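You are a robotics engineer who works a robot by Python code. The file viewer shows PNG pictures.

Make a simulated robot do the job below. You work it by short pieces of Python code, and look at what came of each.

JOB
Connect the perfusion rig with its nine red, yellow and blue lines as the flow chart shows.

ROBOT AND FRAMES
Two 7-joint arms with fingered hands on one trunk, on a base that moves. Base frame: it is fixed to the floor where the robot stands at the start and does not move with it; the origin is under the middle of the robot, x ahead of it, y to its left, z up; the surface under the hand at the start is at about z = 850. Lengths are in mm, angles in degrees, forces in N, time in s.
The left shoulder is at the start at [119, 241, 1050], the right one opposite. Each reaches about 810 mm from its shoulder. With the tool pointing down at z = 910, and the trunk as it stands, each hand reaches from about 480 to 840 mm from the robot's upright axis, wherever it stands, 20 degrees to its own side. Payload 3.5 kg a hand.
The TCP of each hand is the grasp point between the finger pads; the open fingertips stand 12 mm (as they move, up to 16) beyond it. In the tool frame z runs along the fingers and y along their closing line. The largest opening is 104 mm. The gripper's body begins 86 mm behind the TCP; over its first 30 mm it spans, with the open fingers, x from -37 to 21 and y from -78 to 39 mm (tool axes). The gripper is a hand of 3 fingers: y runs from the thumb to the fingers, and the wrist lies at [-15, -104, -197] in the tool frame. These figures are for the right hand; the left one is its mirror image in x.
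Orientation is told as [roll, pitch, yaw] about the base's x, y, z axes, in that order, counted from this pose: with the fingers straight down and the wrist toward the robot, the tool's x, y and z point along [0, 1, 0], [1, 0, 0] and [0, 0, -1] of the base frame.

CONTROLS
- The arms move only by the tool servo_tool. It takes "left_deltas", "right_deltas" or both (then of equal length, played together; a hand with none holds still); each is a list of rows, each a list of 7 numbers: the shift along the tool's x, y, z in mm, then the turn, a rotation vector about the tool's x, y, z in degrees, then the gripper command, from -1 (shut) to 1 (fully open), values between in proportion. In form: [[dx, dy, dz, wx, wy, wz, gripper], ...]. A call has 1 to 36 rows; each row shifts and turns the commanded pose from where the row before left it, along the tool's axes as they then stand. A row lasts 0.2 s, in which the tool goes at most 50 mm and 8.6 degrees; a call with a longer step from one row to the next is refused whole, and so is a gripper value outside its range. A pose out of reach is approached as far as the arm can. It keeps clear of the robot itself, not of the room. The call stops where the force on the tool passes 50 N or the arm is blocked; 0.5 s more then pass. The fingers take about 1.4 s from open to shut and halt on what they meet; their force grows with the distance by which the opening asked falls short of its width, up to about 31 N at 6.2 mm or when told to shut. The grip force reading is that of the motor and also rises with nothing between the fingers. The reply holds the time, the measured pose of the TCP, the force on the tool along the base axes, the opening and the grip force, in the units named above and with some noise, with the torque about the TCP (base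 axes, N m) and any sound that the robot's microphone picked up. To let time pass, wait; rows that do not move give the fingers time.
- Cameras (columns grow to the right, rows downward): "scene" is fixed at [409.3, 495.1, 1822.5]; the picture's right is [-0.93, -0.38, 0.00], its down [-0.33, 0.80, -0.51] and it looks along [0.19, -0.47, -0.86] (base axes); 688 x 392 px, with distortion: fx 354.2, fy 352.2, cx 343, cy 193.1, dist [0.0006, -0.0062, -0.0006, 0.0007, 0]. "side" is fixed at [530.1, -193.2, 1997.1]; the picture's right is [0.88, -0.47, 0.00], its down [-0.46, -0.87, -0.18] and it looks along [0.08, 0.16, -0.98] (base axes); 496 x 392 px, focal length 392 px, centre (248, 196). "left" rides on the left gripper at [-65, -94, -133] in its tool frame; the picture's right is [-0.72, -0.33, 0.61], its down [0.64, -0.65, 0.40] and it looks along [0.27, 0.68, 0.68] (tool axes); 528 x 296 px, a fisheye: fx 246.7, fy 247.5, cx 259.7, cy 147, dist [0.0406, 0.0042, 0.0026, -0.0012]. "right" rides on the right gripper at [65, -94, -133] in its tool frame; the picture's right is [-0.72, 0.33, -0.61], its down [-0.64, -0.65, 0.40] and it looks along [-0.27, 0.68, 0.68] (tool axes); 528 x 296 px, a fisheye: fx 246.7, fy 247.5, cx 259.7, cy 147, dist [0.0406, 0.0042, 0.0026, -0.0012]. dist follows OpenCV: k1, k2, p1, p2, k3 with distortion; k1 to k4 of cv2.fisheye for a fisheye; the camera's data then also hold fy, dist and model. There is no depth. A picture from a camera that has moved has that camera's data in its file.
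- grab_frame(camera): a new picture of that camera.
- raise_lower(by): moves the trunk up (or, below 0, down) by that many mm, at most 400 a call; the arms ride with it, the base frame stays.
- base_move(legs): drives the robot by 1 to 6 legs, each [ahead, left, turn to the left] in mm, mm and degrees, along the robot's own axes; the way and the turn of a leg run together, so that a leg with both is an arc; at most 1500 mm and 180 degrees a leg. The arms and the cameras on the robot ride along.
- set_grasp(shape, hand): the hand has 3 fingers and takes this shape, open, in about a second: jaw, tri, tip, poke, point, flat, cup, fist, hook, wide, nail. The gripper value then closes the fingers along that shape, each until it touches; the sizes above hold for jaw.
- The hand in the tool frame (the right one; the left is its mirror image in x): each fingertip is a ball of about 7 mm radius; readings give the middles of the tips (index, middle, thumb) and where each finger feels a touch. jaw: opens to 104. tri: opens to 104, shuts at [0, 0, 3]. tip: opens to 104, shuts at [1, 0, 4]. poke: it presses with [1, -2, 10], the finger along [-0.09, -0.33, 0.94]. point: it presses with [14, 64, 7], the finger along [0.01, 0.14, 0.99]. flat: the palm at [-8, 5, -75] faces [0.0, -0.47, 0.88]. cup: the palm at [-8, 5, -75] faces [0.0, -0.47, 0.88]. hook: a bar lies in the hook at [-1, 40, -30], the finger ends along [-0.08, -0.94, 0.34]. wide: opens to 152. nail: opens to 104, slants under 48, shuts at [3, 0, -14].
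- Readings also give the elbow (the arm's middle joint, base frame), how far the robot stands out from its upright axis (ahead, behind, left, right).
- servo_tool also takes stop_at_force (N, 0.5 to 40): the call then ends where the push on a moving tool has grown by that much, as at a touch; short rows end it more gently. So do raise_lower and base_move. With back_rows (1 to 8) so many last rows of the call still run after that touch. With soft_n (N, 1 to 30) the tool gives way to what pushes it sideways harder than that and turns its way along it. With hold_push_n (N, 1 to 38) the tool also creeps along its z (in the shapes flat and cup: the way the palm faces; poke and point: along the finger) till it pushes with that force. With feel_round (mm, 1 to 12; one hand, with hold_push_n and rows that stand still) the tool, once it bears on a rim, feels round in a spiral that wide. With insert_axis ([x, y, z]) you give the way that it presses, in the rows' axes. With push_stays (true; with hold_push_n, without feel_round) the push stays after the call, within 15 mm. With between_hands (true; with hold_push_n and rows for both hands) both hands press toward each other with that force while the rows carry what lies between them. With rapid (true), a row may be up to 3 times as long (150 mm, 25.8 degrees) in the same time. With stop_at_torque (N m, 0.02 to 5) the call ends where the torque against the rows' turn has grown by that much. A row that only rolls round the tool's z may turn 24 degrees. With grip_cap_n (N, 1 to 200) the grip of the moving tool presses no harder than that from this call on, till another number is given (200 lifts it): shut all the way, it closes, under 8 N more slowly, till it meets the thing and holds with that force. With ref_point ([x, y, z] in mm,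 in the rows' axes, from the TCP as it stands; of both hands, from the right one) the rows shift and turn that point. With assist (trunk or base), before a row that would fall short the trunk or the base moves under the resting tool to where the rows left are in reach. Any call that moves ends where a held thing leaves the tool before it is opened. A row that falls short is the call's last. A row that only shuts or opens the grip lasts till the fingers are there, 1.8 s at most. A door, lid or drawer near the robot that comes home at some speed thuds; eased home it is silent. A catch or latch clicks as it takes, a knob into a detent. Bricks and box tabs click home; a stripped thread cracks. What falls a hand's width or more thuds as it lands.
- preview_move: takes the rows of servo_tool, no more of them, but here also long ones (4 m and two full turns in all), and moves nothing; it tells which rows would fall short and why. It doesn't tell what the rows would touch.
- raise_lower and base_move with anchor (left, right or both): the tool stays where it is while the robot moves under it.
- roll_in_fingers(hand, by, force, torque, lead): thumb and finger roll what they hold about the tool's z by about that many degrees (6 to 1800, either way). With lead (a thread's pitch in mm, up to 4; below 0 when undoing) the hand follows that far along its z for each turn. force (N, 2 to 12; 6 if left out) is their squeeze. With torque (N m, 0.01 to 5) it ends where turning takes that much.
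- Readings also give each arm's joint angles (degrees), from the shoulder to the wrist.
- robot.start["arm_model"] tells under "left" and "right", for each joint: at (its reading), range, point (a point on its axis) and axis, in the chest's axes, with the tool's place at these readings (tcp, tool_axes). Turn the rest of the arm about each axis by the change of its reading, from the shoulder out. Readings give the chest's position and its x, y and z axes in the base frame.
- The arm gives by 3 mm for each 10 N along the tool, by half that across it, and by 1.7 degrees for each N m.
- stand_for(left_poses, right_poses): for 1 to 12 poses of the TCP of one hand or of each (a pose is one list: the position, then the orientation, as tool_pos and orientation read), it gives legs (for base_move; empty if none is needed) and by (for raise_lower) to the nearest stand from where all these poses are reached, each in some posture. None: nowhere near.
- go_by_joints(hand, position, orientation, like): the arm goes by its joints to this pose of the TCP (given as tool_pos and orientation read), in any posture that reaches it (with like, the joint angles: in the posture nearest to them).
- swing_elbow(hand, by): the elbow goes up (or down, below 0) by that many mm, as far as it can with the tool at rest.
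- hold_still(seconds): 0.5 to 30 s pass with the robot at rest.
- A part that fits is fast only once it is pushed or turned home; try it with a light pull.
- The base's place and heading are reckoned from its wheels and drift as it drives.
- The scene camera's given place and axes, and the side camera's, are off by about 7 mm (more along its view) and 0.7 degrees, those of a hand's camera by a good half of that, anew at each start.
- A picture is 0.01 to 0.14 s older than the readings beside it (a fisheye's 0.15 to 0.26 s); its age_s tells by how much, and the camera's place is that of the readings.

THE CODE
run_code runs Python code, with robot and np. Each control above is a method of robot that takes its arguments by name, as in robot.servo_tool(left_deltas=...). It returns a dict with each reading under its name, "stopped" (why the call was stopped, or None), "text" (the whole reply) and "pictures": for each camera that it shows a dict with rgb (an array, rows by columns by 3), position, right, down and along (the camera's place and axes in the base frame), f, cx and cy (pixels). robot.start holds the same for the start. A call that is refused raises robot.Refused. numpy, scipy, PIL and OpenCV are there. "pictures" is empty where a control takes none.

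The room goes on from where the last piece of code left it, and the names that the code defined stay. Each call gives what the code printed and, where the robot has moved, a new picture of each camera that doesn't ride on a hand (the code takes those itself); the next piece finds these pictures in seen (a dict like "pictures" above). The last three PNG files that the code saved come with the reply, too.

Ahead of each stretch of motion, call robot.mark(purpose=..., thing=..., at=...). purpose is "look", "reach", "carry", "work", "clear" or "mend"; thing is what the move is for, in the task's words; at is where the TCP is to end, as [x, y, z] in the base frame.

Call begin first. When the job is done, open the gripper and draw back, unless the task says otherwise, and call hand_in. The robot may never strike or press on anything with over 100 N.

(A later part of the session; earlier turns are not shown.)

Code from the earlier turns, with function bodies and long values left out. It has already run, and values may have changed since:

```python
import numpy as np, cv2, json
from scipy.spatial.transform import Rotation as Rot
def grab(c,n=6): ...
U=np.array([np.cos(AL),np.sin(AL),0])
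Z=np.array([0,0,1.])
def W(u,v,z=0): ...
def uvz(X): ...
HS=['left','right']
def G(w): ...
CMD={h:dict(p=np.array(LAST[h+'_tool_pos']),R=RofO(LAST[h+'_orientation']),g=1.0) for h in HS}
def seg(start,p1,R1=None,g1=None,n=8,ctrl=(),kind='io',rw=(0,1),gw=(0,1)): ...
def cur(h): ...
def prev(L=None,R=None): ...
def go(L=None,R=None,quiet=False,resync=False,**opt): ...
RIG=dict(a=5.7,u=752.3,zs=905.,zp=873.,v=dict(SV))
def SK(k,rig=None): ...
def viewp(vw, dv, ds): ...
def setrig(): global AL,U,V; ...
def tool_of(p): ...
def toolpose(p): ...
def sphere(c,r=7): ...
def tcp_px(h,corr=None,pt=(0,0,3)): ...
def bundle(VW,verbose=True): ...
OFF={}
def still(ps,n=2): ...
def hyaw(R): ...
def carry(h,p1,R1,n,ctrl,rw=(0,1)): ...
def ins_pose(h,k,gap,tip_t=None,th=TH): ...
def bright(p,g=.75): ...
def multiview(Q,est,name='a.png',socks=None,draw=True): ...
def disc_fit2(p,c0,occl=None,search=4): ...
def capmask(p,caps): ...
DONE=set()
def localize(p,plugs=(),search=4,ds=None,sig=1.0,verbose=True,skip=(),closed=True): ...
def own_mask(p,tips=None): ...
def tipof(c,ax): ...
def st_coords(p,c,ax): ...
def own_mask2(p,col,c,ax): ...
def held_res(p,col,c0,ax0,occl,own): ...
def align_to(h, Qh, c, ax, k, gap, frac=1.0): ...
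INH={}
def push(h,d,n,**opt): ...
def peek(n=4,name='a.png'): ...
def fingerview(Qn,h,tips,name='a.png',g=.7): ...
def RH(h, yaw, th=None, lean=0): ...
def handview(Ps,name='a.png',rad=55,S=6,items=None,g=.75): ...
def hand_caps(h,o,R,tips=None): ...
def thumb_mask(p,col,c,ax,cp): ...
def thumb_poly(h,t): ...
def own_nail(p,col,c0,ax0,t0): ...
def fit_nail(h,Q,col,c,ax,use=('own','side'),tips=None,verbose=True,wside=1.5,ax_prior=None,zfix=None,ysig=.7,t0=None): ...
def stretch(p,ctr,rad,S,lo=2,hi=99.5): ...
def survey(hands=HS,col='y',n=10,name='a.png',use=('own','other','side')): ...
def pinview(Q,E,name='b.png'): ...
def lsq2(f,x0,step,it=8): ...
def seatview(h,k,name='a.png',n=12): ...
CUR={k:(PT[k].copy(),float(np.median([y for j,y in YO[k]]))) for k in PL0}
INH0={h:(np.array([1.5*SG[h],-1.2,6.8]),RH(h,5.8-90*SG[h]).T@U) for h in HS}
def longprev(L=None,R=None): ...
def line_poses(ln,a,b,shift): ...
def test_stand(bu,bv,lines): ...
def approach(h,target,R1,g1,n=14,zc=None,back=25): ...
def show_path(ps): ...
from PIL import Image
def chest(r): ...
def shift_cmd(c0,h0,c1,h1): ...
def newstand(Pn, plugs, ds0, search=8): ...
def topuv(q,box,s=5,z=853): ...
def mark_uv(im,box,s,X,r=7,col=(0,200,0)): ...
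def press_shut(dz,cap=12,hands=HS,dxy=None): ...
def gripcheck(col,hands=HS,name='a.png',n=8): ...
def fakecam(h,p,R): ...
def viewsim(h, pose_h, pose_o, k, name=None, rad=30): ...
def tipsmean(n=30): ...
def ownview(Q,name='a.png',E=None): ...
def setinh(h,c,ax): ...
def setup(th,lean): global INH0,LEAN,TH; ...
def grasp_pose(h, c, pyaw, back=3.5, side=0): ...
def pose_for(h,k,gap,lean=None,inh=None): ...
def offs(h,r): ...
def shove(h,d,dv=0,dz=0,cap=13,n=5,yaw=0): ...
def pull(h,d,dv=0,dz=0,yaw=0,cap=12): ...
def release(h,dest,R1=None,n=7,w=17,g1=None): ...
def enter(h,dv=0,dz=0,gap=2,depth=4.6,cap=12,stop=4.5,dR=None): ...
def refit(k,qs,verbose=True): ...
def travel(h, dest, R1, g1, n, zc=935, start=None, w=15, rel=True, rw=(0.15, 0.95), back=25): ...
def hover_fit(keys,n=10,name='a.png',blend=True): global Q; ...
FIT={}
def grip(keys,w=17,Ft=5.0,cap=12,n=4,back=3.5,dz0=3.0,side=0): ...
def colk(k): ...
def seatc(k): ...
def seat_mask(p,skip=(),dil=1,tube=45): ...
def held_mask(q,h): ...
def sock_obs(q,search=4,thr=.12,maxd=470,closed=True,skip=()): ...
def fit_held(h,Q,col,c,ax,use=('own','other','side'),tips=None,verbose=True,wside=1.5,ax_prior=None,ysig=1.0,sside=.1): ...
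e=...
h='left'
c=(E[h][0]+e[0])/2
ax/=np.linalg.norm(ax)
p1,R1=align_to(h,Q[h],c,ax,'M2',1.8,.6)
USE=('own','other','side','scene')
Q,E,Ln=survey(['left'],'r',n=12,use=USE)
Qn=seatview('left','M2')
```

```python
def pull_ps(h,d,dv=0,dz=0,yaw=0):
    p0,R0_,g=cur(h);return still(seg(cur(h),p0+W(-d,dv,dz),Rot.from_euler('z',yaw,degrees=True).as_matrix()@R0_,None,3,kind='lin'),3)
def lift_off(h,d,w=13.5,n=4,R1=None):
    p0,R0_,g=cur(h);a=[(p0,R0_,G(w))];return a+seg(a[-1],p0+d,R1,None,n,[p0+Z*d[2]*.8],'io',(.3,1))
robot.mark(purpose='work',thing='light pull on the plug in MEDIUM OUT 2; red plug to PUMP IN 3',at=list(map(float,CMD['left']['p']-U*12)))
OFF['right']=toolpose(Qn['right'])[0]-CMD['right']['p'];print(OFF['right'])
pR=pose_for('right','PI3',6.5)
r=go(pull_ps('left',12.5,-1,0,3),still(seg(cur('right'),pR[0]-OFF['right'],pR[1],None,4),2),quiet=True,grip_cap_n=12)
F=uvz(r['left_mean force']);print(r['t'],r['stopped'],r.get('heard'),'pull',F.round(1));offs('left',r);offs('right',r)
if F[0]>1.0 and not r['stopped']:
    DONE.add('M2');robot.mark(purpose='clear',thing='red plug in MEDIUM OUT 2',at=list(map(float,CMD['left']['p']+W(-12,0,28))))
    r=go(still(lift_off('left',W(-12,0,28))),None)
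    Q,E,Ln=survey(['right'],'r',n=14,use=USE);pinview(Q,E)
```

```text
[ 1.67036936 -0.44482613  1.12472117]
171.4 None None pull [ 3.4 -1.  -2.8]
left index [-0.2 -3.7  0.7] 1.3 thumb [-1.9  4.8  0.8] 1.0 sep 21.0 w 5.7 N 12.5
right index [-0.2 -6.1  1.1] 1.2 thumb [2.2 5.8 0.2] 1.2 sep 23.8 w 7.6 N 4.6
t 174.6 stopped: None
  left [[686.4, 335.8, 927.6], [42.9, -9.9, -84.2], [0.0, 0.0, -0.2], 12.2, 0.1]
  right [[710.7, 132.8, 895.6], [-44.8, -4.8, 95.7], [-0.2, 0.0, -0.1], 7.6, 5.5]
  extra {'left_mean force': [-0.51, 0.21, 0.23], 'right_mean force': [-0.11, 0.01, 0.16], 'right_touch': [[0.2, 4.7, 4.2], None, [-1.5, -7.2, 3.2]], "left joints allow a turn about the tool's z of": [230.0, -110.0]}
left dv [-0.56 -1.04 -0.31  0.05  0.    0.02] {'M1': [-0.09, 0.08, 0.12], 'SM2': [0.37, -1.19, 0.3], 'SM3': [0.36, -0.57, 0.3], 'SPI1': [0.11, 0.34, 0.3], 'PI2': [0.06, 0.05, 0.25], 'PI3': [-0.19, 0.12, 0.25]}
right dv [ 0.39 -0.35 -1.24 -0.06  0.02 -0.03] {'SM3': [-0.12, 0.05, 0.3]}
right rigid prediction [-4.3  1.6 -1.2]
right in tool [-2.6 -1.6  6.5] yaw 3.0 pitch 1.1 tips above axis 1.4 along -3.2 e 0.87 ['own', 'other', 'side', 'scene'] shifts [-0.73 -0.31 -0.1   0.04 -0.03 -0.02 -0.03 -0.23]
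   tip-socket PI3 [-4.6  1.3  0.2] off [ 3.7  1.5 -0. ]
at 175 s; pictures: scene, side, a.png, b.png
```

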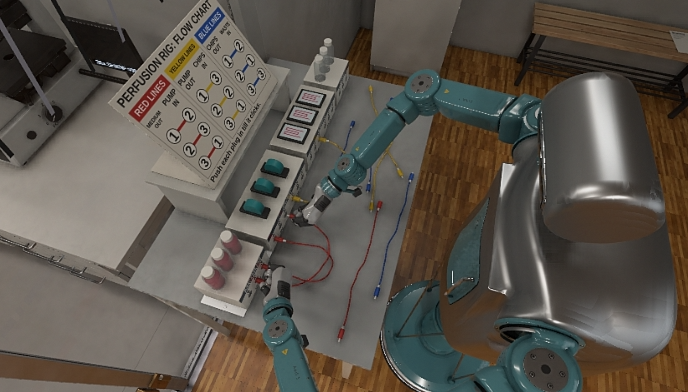

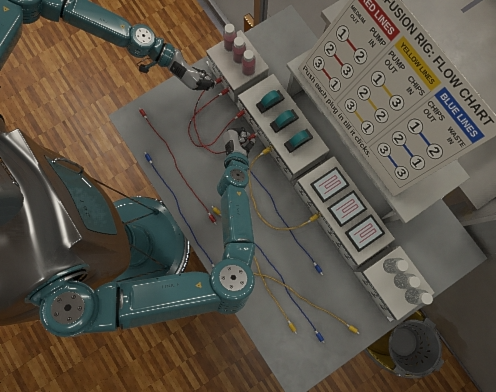

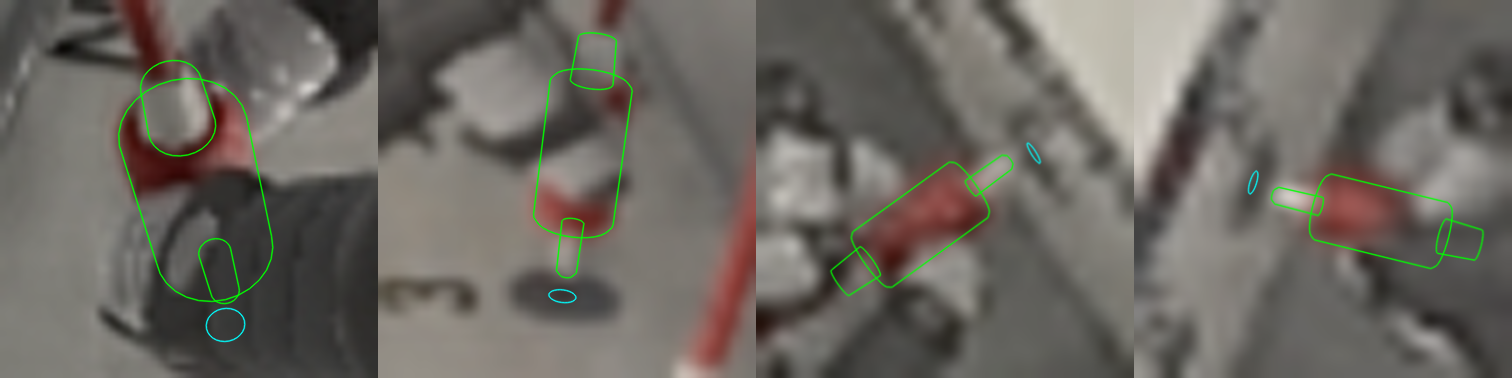

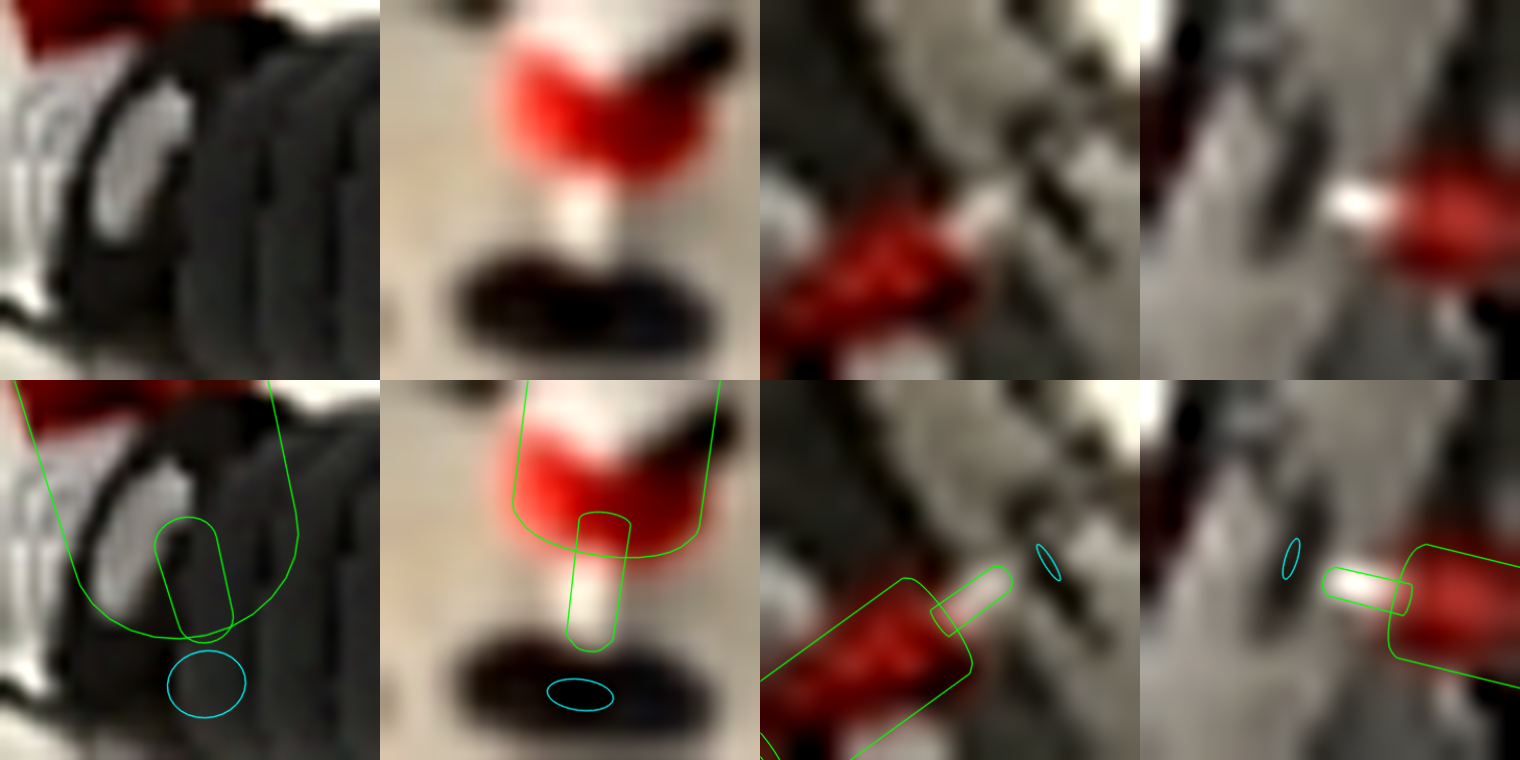

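```python
setinh('right',*E['right'])
robot.mark(purpose='work',thing='red plug into PUMP IN 3',at=list(map(float,CMD['right']['p']+U*14)))
r=enter('right',-1.2,-.2,4.6)
F=uvz(r.get('right_mean force',r['right_wrist_force']))
Q,E,Ln=survey(['right'],'r',n=10,use=USE);pinview(Q,E)
```

```text
t 176.7 None
right moved [ 7.1 -0.3 -0.2] F [-2.8  0.2 -0. ] [[1.2, 9.0, 4.0], [-8.4, -2.3, -58.6], [-2.6, -12.2, 2.2]] None
right index [ 0.4 -4.4 -0.1] 0.6 thumb [1.3 5.  1.1] 1.3 sep 21.6 w 7.7 N 11.5
left dv [-0.57 -1.09 -0.27  0.06  0.01 -0.  ] {'M1': [-0.09, 0.08, 0.13], 'SM2': [0.44, -1.22, 0.32], 'SM3': [0.32, -0.5, 0.3], 'SPI1': [0.01, 0.5, 0.3], 'PI2': [-0.05, 0.07, 0.25]}
nothing seen
right rigid prediction [2.8 1.4 0. ]
right in tool [-2.2 -1.6  6.4] yaw -0.2 pitch 2.5 tips above axis 1.4 along -3.4 e 1.14 ['own', 'other', 'side', 'scene'] shifts [-0.36 -0.37 -0.04  0.11 -0.08  0.02  0.14 -0.36]
   tip-socket PI3 [2.5 0.2 0.4] off [1.7 2.6 0.1]
at 177 s; pictures: scene, side, a.png, b.png
```

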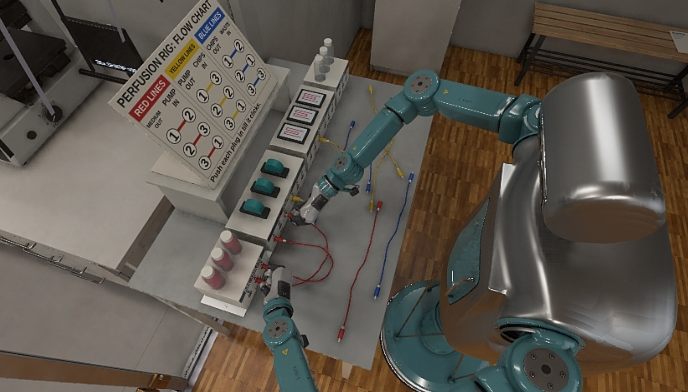

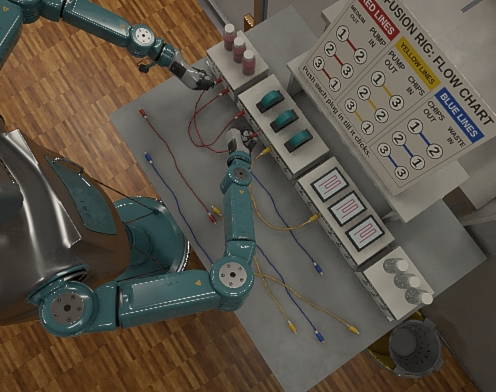

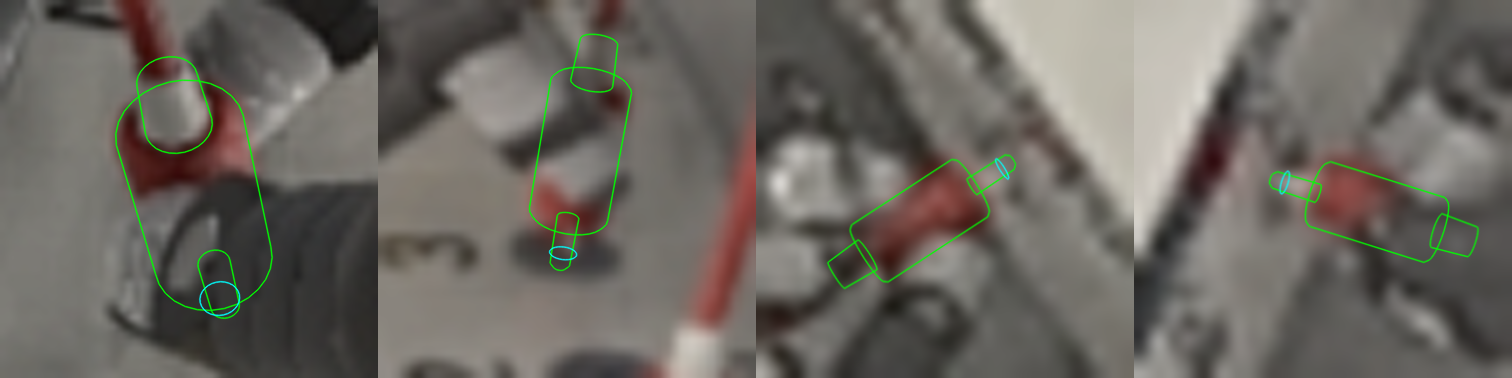

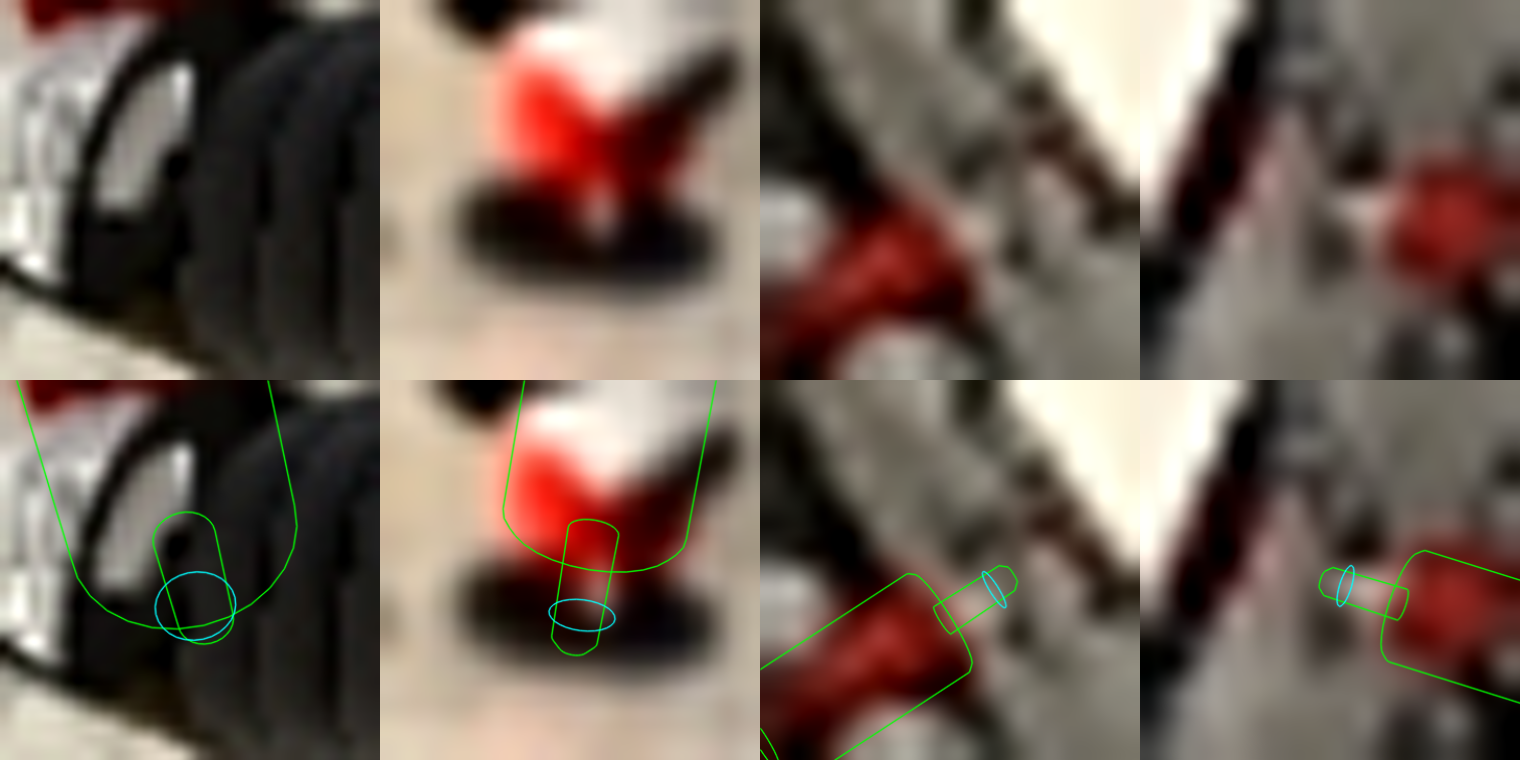

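```python
r=shove('right',15,-1.0,1.3,14,n=5,yaw=4)
if r.get('heard')=='snap':
    robot.mark(purpose='work',thing='light pull on the red plug in PUMP IN 3',at=list(map(float,CMD['right']['p']-U*12)))
    r,F=pull('right',12,.5,.2,yaw=-3)
Qn=seatview('right','PI3','b.png')
box=(400,770,-600,380)
Image.fromarray(np.vstack([topuv(Qn[c],box,1.55,856) for c in ('side','scene')])).save('a.png')
```

```text
t 178.1 None HEARD snap
right moved [ 8.8 -0.2  2.2] F [-13.3  -0.6   0.8] [[1.1, 10.2, 4.3], [-8.4, -2.3, -58.6], [1.0, -11.6, 1.8]]
right index [-0.1 -4.5 -0.8] -0.2 thumb [0.2 6.  1.6] 0.7 sep 21.9 w 9.7 N 14.2
t 179.4 None HEARD None
right moved [-2.1  0.5 -1.1] F [ 1.4  1.8 -2.5]
right index [ 0.1 -3.3 -0.3] 0.1 thumb [1.9 4.1 1. ] 1.7 sep 21.6 w 7.8 N 11.8
left dv [-0.39 -1.21 -0.27  0.07  0.01  0.01] {'M1': [-0.1, 0.08, 0.13], 'SM2': [0.35, -1.17, 0.3], 'SM3': [0.29, -0.41, 0.3], 'SPI1': [-0.01, 0.41, 0.3], 'PI2': [0.01, 0.11, 0.25]}
right dv [-0.17 -2.24 -0.1   0.07  0.01 -0.04] {'SPI1': [0.31, -0.01, 0.3], 'SPO1': [-0.49, 0.13, 0.43]}
at 179 s; pictures: scene, side, b.png, a.png
```

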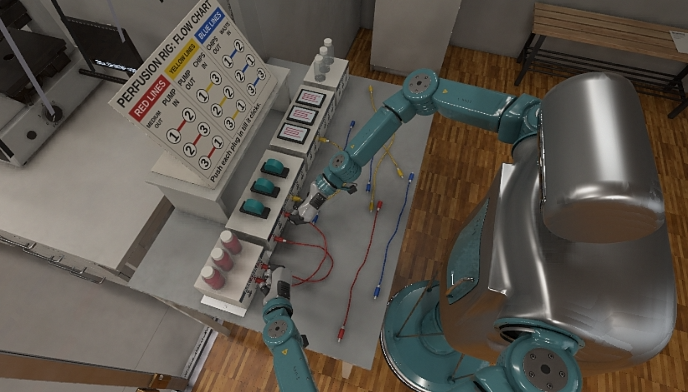

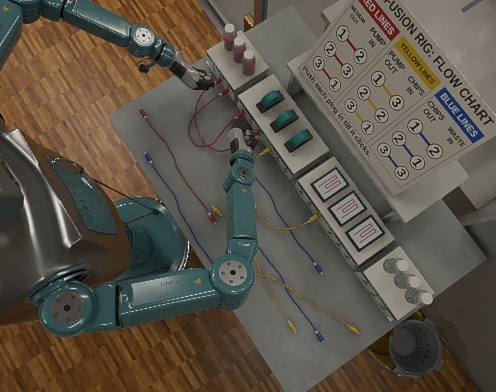

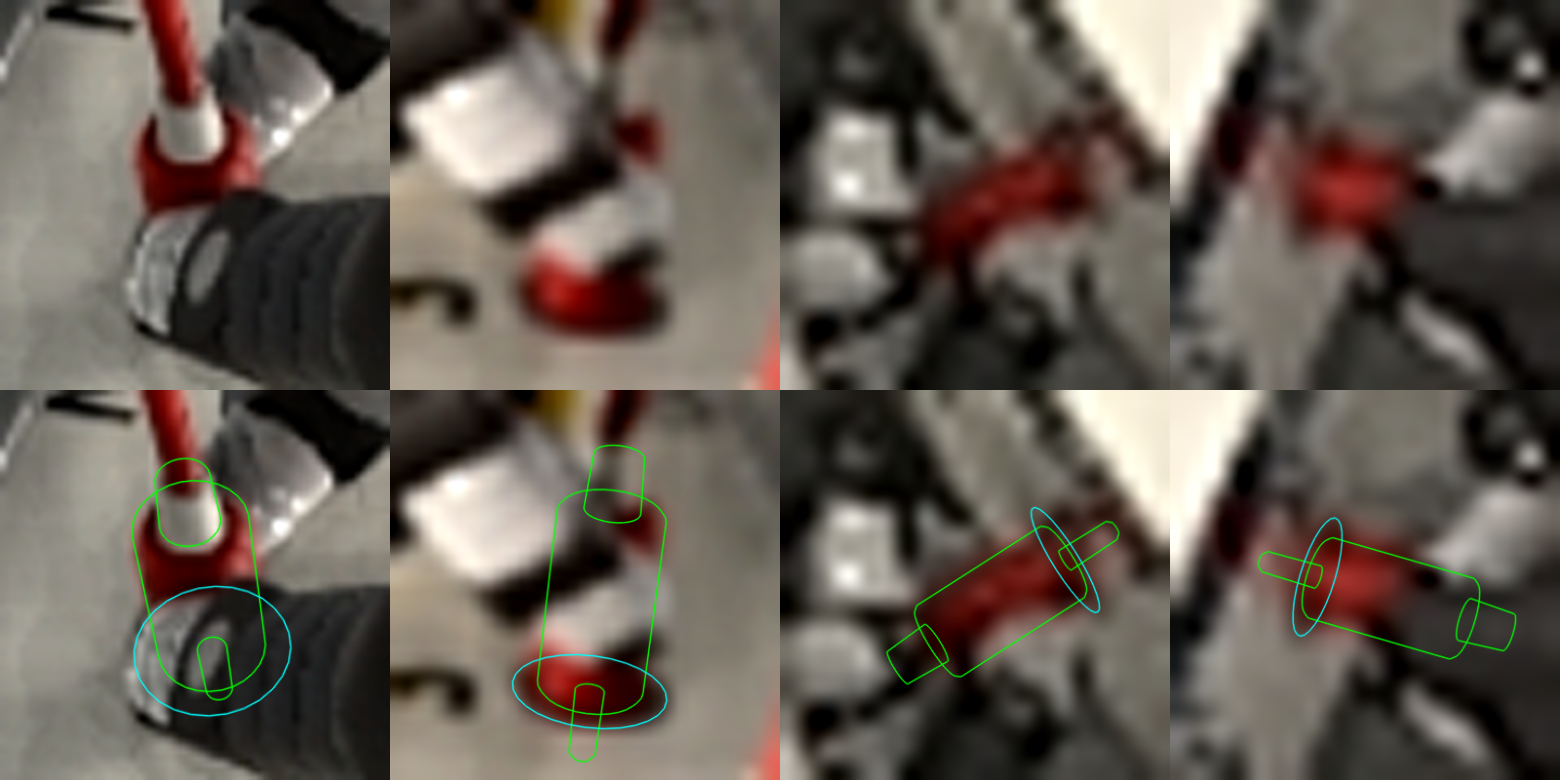

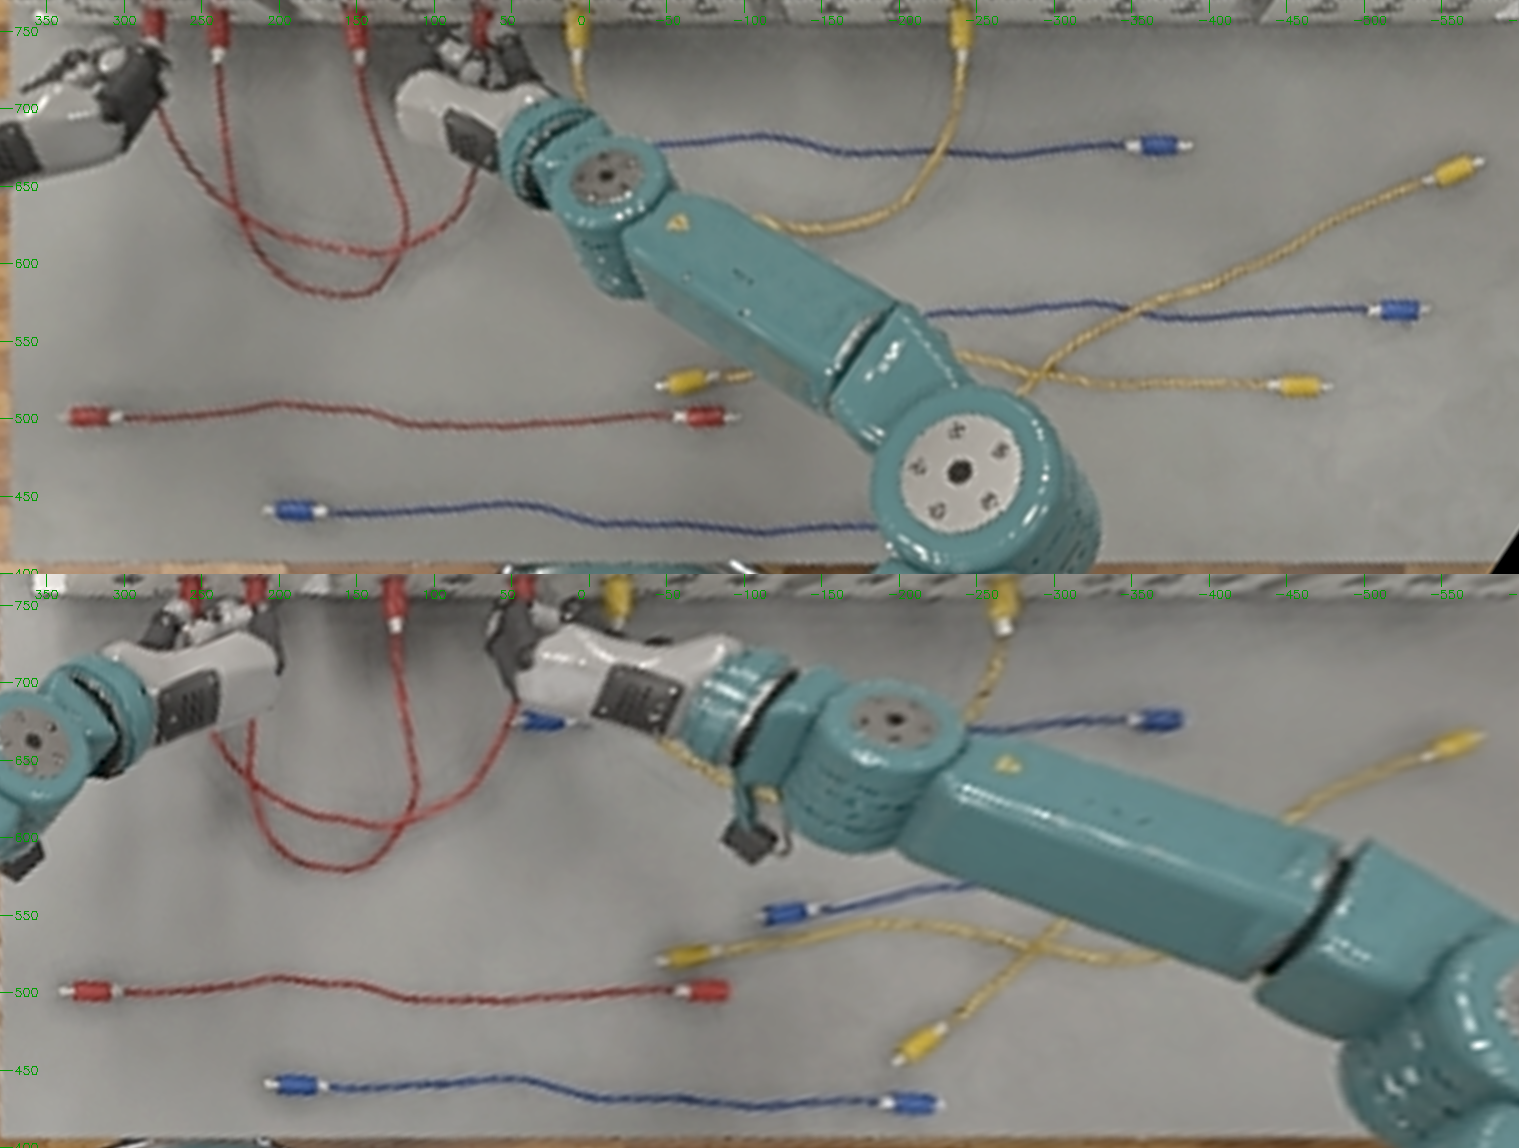

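```python
DONE.add('PI3')
CUR['Y2L']=(W(523,-62,RIG['zp']),106.);CUR['B2L']=(W(551,-126,RIG['zp']),104.)
for k in ['R3L','R3R','Y2L']:
    fs=refit(k,[(Qn['side'],None),(Qn['scene'],None)]);CUR[k]=((fs[0][0]+fs[1][0])/2,(fs[0][1]+fs[1][1])/2)
CUR['B2L']=refit('B2L',[(Qn['scene'],None)])[0][:2]
OFF['left']=toolpose(Qn['left'])[0]-CMD['left']['p'];print(OFF['left'])
gl=grasp_pose('left',*CUR['R3L'])
pl=travel('left',gl[0]+Z*17-OFF['left'],gl[1],G(17),15,zc=925,rel=False,rw=(.02,.95),back=10)
show_path(pl);_=prev(still(pl),None)
gr=grasp_pose('right',W(501,-28,RIG['zp']),-85.)
dl=(gl[0]+W(32,48,12),gl[1],-1)
longprev([(gl[0]+Z*50,gl[1],0),(gl[0]-Z*3,gl[1],0),dl,dl],[cur('right'),cur('right'),(gr[0]+Z*60,gr[1],0),(gr[0]-Z*3,gr[1],0)])
```

```text
R3L side [501.4 320.7 856.6] 94.7 0.64
R3L scene [501.  321.3 856.6] 95.7 0.91
R3R side [501.3 -74.9 856.6] -84.2 0.71
R3R scene [501.3 -75.8 856.6] -85.2 0.93
Y2L side [523.9 -63.5 856.6] 104.7 1.03
Y2L scene [524.  -63.3 856.6] 109.1 0.75
B2L scene [ 550.9 -126.1  856.6] 108.6 1.49
[ 5.75970867 -4.38967817 -1.44650238]
[[710, 270, 928, -83], [700, 272, 929, -78], [687, 275, 929, -72], [669, 279, 929, -65], [648, 284, 928, -58], [624, 290, 927, -50], [599, 295, 924, -42], [574, 301, 921, -34], [551, 307, 916, -26], [532, 312, 910, -18], [517, 315, 904, -11], [506, 318, 897, -4], [500, 319, 890, 2], [497, 320, 884, 5], [496, 320, 879, 5]]
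left_deltas 17 max step 26.0 8.3
every row is in reach
left fingertips at the last pose, as now bent (base frame): [[475.0, 369.0, 878.0], [457.0, 337.0, 919.0], [446.0, 366.0, 876.0]]
['every row is in reach']
at 179 s; pictures: scene, side
```

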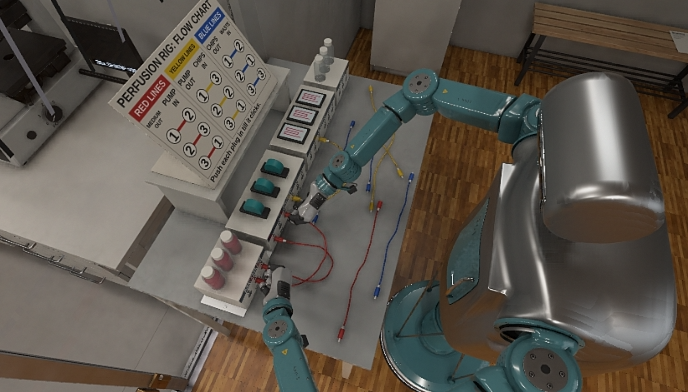

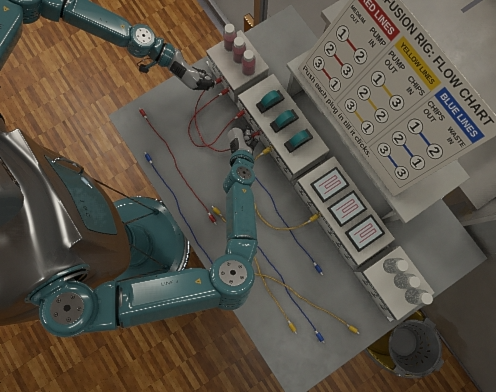

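```python
robot.mark(purpose='reach',thing='red line for MEDIUM OUT 1 to PUMP IN 2',at=list(map(float,gl[0])))
r=go(still(pl),None)
hover_fit({'left':'R3L'});print(hyaw(CMD['left']['R']))
```

```text
t 183.4 stopped: None
  left [[461.6, 364.8, 880.5], [44.9, -4.1, 5.3], [0.7, -0.5, 0.3], 15.0, 0.0]
  right [[724.1, 134.4, 896.4], [-44.9, -4.8, 96.7], [2.0, 1.1, -1.8], 7.0, 7.8]
  extra {'left_mean force': [-0.08, -0.24, -0.34], 'right_mean force': [1.81, 1.32, -0.79], 'right_touch': [[-0.4, 6.3, 3.9], None, [-0.7, -6.4, 3.8]], "left joints allow a turn about the tool's z of": [260.0, -60.0]}
left dv [ 0.41 -1.74  1.47  0.05 -0.08 -0.09] {'M1': [-0.11, 0.04, 0.12], 'SM2': [0.55, -0.48, 0.3]}
left R3L moved [-0.3 -0.2  0. ] yaw 95.5 was 95.2 e 1.13 off [ 5.  -4.3 -0.2]
5.213595317783132
at 183 s; pictures: scene, side, a.png
```

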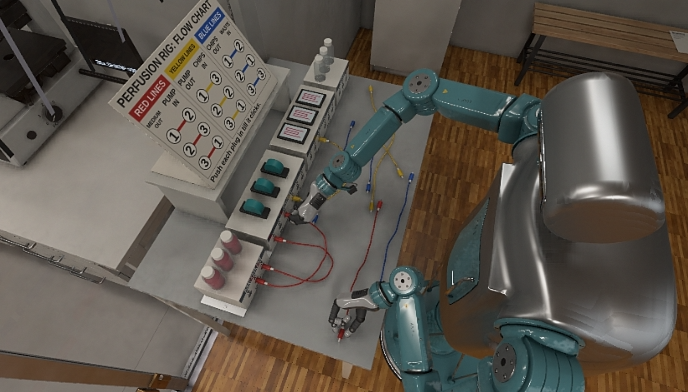

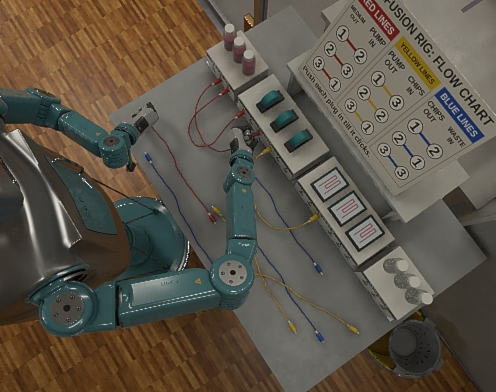

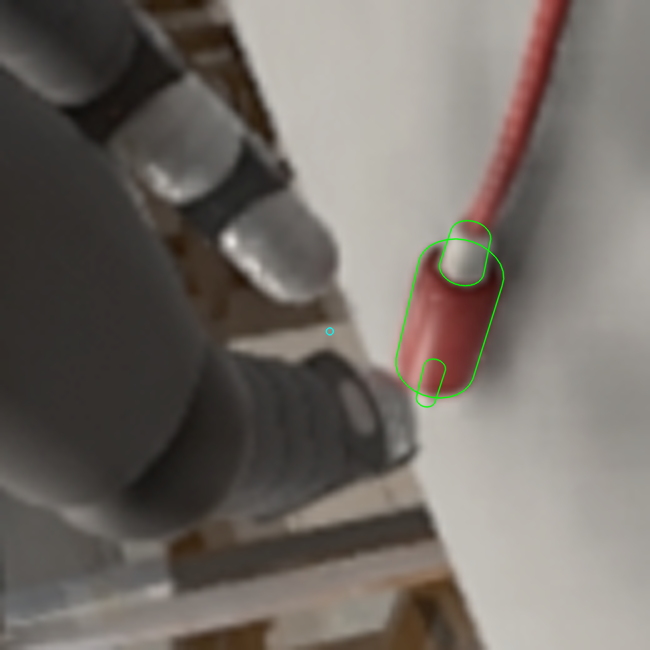

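```python
r=grip({'left':'R3L'},dz0=2.4)
Q={k:localize(grab(k,8),verbose=False)['q'] for k in HS};ownview(Q);print(uvz(toolpose(Q['left'])[0]).round(1))
OFF['right']=np.array([2.0,1.5,.5])
CUR['R3R']=(W(502,-27,RIG['zp']),-85.);gr=grasp_pose('right',*CUR['R3R'])
p0=CMD['left']['p'];pl=seg(cur('left'),p0+W(22,48,14),None,None,9,[p0+Z*4,p0+W(0,4,15)])
pr=travel('right',gr[0]+Z*18-OFF['right'],gr[1],G(17),16,zc=925,w=14)
show_path(pr);_=prev(still(pl),still(pr))
```

```text
left press 5.21 [None, None, [-1.0, -19.6, 12.3]]
t 186.8 None
left F [-0.27, 0.47, 3.91] [[-0.9, 9.2, 3.8], [9.1, -2.7, -54.0], [1.4, -12.1, 2.5]]
left index [-1.1 -4.3  1.6] 2.2 thumb [-1.5  4.2  1.9] 2.1 sep 21.5 w 8.3 N 12.2
[503.3 315.6 860. ]
[[732, 58, 896, 97], [730, 58, 901, 97], [727, 57, 906, 97], [721, 56, 912, 97], [712, 53, 917, 91], [698, 49, 922, 83], [680, 43, 924, 75], [657, 36, 926, 66], [631, 27, 925, 57], [603, 17, 923, 47], [576, 6, 919, 38], [551, -3, 914, 30], [531, -11, 907, 22], [516, -17, 900, 15], [506, -20, 892, 9], [502, -22, 885, 5], [500, -23, 878, 5]]
left_deltas 19 max step 11.6 0.0
right_deltas 19 max step 29.6 9.2
every row is in reach
left fingertips at the last pose, as now bent (base frame): [[488.0, 418.0, 870.0], [476.0, 382.0, 917.0], [467.0, 417.0, 871.0]]
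right fingertips at the last pose, as now bent (base frame): [[510.0, 29.0, 876.0], [491.0, 65.0, 926.0], [489.0, 25.0, 879.0]]
at 187 s; pictures: scene, side, a.png
```

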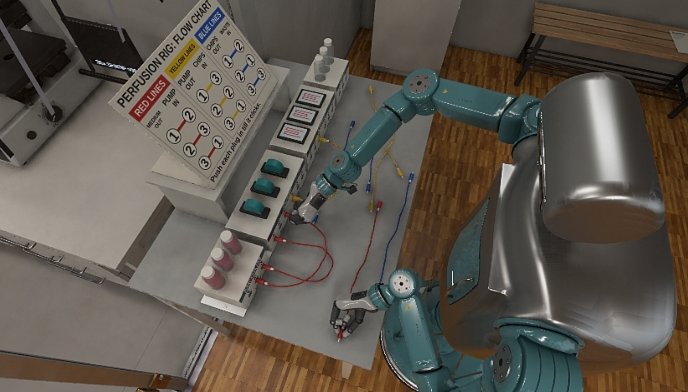

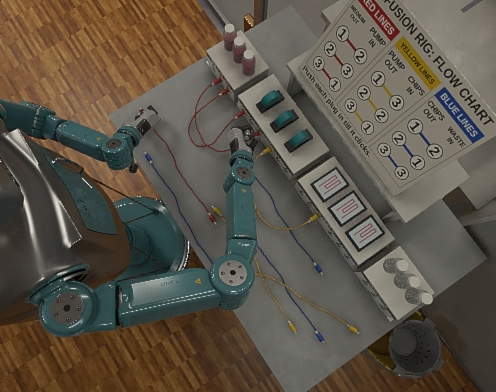

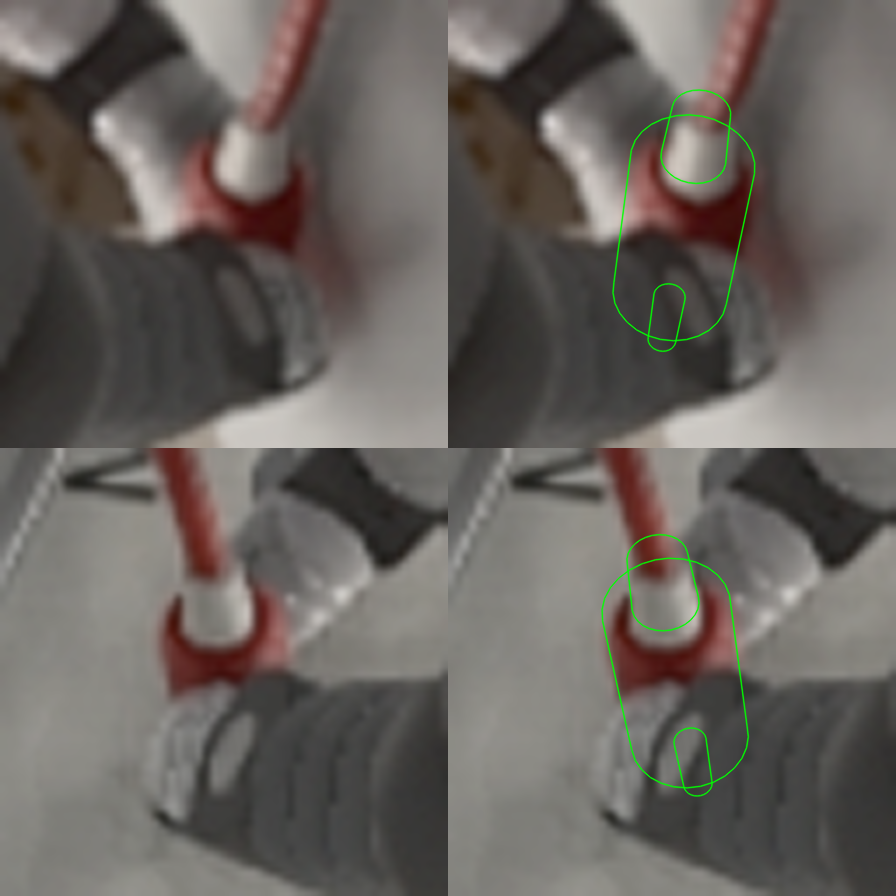

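```python
pr=travel('right',gr[0]+Z*18-OFF['right'],gr[1],G(17),17,zc=925,w=14,rw=(.12,.98))
robot.mark(purpose='reach',thing='red line: draw its right plug free and reach for it',at=list(map(float,gr[0])))
r=go(still(pl),still(pr));offs('left',r)
Qs=grab('side',8);Qc=grab('scene',8)
hover_fit({'right':'R3R'});refit('R3R',[(Qs,FIT['R3R'][0]),(Qc,FIT['R3R'][0])])
Image.fromarray(np.vstack([topuv(q,(400,700,-420,400),1.8,856) for q in (Qs,Qc)])).save('b.png')
```

```text
t 191.7 stopped: None
  left [[478.9, 414.7, 872.2], [44.8, -4.2, 5.4], [0.5, 0.1, -1.4], 8.3, 5.6]
  right [[499.4, 30.2, 878.0], [-44.7, -4.4, 4.8], [0.1, 0.7, -0.5], 16.5, 0.1]
  extra {'left_mean force': [0.06, -0.35, -0.24], 'left_touch': [[-0.9, 3.9, 4.1], None, [0.1, -7.5, 4.8]], 'right_mean force': [0.34, -0.13, 0.0], "left joints allow a turn about the tool's z of": [270.0, -70.0], "right joints allow a turn about the tool's z of": [20.0, -60.0]}
left index [-0.5 -5.8  0.5] 1.1 thumb [-1.6  5.1  2.1] 2.2 sep 22.4 w 8.3 N 5.6
right dv [ 0.26 -0.2  -0.32 -0.03  0.01  0.01] {'SPO1': [-0.72, 0.54, 0.37], 'PO2': [-0.05, -0.11, 0.31], 'PO3': [0.08, -0.04, 0.13]}
right R3R moved [-1.2  1.6  0. ] yaw -85.9 was -85.0 e 1.4 off [ 0.9  2.6 -0.3]
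R3R side [502.  -25.6 856.6] -86.2 0.66
R3R scene [499.4 -28.8 856.6] -84.7 0.89
at 192 s; pictures: scene, side, a.png, b.png
```

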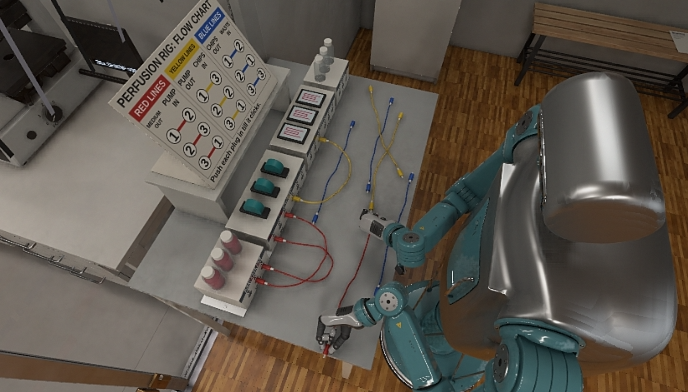

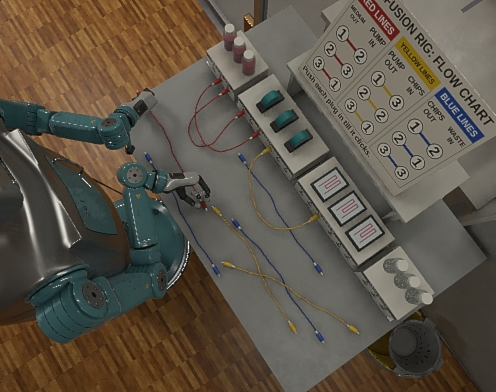

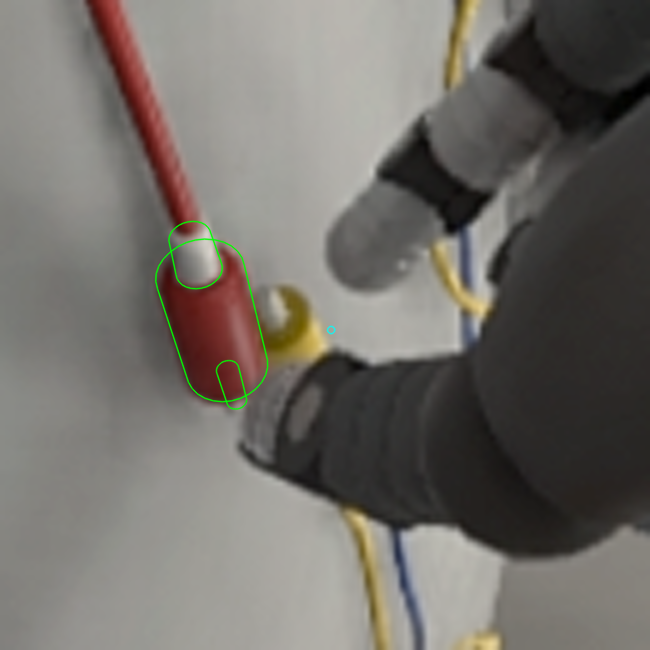

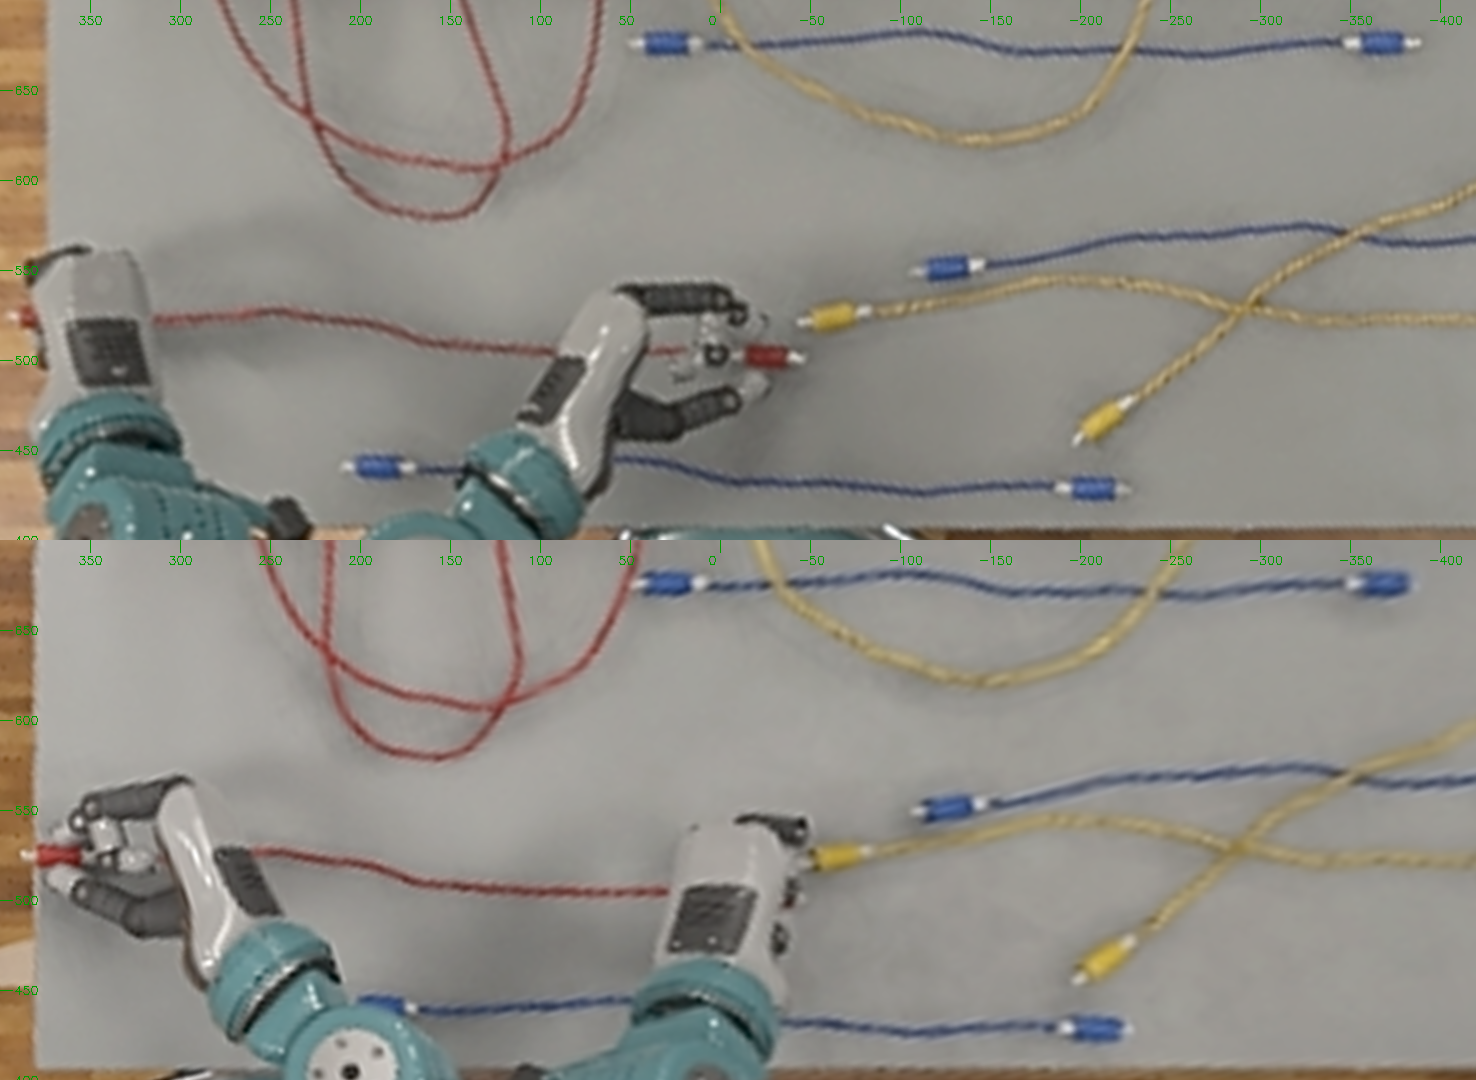

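```python
CUR['R3R']=(W(501.3,-25.5,RIG['zp']),-86.);OFF['right'][2]=.2
r=grip({'right':'R3R'},dz0=2.9,Ft=6)
Q={k:localize(grab(k,8),verbose=False)['q'] for k in HS};ownview(Q);print(uvz(toolpose(Q['right'])[0]).round(1))
TG={'left':'M1','right':'PI2'}
INH['left']=(np.array([1.8,-1.5,7.8]),INH0['left'][1]);INH['right']=(np.array([-2.2,-1.2,6.8]),INH0['right'][1])
OFFS={'left':np.array([5.3,-4.5,-1.2]),'right':np.array([3.6,0.8,.5])}
pL=pose_for('left','M1',8,lean=-10);pR=pose_for('right','PI2',8,lean=-10);pRw=pR[0]+W(-8,-5,28)
def carry2(dl,Rl,dr,Rr,n,cl,cr,rw=(.2,.95)):
    pl=seg(cur('left'),dl,Rl,None,n,cl,'io',rw);pr=seg(cur('right'),dr,Rr,None,n,cr,'io',rw)
    show_path(pl);show_path(pr);s=[np.linalg.norm(a[0]-b[0]) for a,b in zip(pl,pr)]
    print('spacing',[int(x) for x in s]);print('apex u',[int((a[0]+b[0])@U/2-np.sqrt(max(0,198**2-(x/2)**2))*.88) for a,b,x in zip(pl,pr,s)]);prev(still(pl),still(pr));return still(pl),still(pr)
pl,pr=carry2(pL[0]-OFFS['left'],pL[1],pRw-OFFS['right'],pR[1],19,[W(530,362,915),W(610,352,965),W(665,312,925),pL[0]-OFFS['left']+W(-25,0,0)],[W(503,-23,915),W(600,-25,965),W(665,85,950),pRw-OFFS['right']+W(-20,0,4)],(.25,.95))
```

```text
right press 4.7 [None, None, [1.3, -19.0, 11.6]]
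t 194.9 None
right F [-0.12, 0.33, 6.48] [[0.9, 10.6, 3.6], [-9.2, -4.1, -52.2], [-2.3, -9.9, 2.0]]
right index [ 1.  -2.3  3.7] 3.5 thumb [1.4 4.3 2.4] 2.3 sep 20.8 w 9.4 N 11.9
[504.4 -18.7 859.5]
[[521, 367, 879, 5], [525, 366, 887, 5], [532, 364, 895, 5], [541, 362, 905, 5], [554, 358, 914, 5], [568, 354, 921, 3], [585, 349, 927, -5], [602, 343, 930, -14], [619, 337, 930, -22], [636, 330, 928, -31], [651, 324, 924, -39], [664, 319, 918, -48], [676, 315, 913, -56], [686, 312, 908, -63], [694, 310, 903, -70], [701, 309, 900, -77], [707, 308, 898, -82], [711, 308, 898, -84], [715, 308, 897, -84]]
[[502, -22, 865, 4], [505, -22, 876, 4], [512, -22, 887, 4], [522, -20, 899, 4], [535, -16, 911, 4], [551, -10, 921, 7], [570, 0, 930, 15], [590, 11, 937, 23], [610, 25, 941, 32], [629, 39, 942, 41], [646, 54, 942, 50], [660, 66, 939, 58], [673, 76, 936, 67], [683, 84, 933, 74], [691, 89, 929, 82], [697, 92, 927, 88], [702, 94, 925, 94], [706, 94, 923, 96], [709, 94, 923, 96]]
spacing [390, 388, 386, 381, 374, 363, 349, 331, 311, 291, 271, 253, 239, 229, 222, 218, 216, 215, 215]
apex u [482, 482, 483, 485, 487, 491, 495, 500, 507, 514, 521, 528, 535, 542, 548, 553, 558, 562, 565]
left_deltas 21 max step 18.5 8.6
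right_deltas 21 max step 24.4 8.9
every row is in reach
left fingertips at the last pose, as now bent (base frame): [[683.0, 365.0, 895.0], [645.0, 382.0, 943.0], [682.0, 388.0, 894.0]]
right fingertips at the last pose, as now bent (base frame): [[696.0, 178.0, 923.0], [667.0, 153.0, 965.0], [699.0, 157.0, 922.0]]
at 195 s; pictures: scene, side, a.png
```

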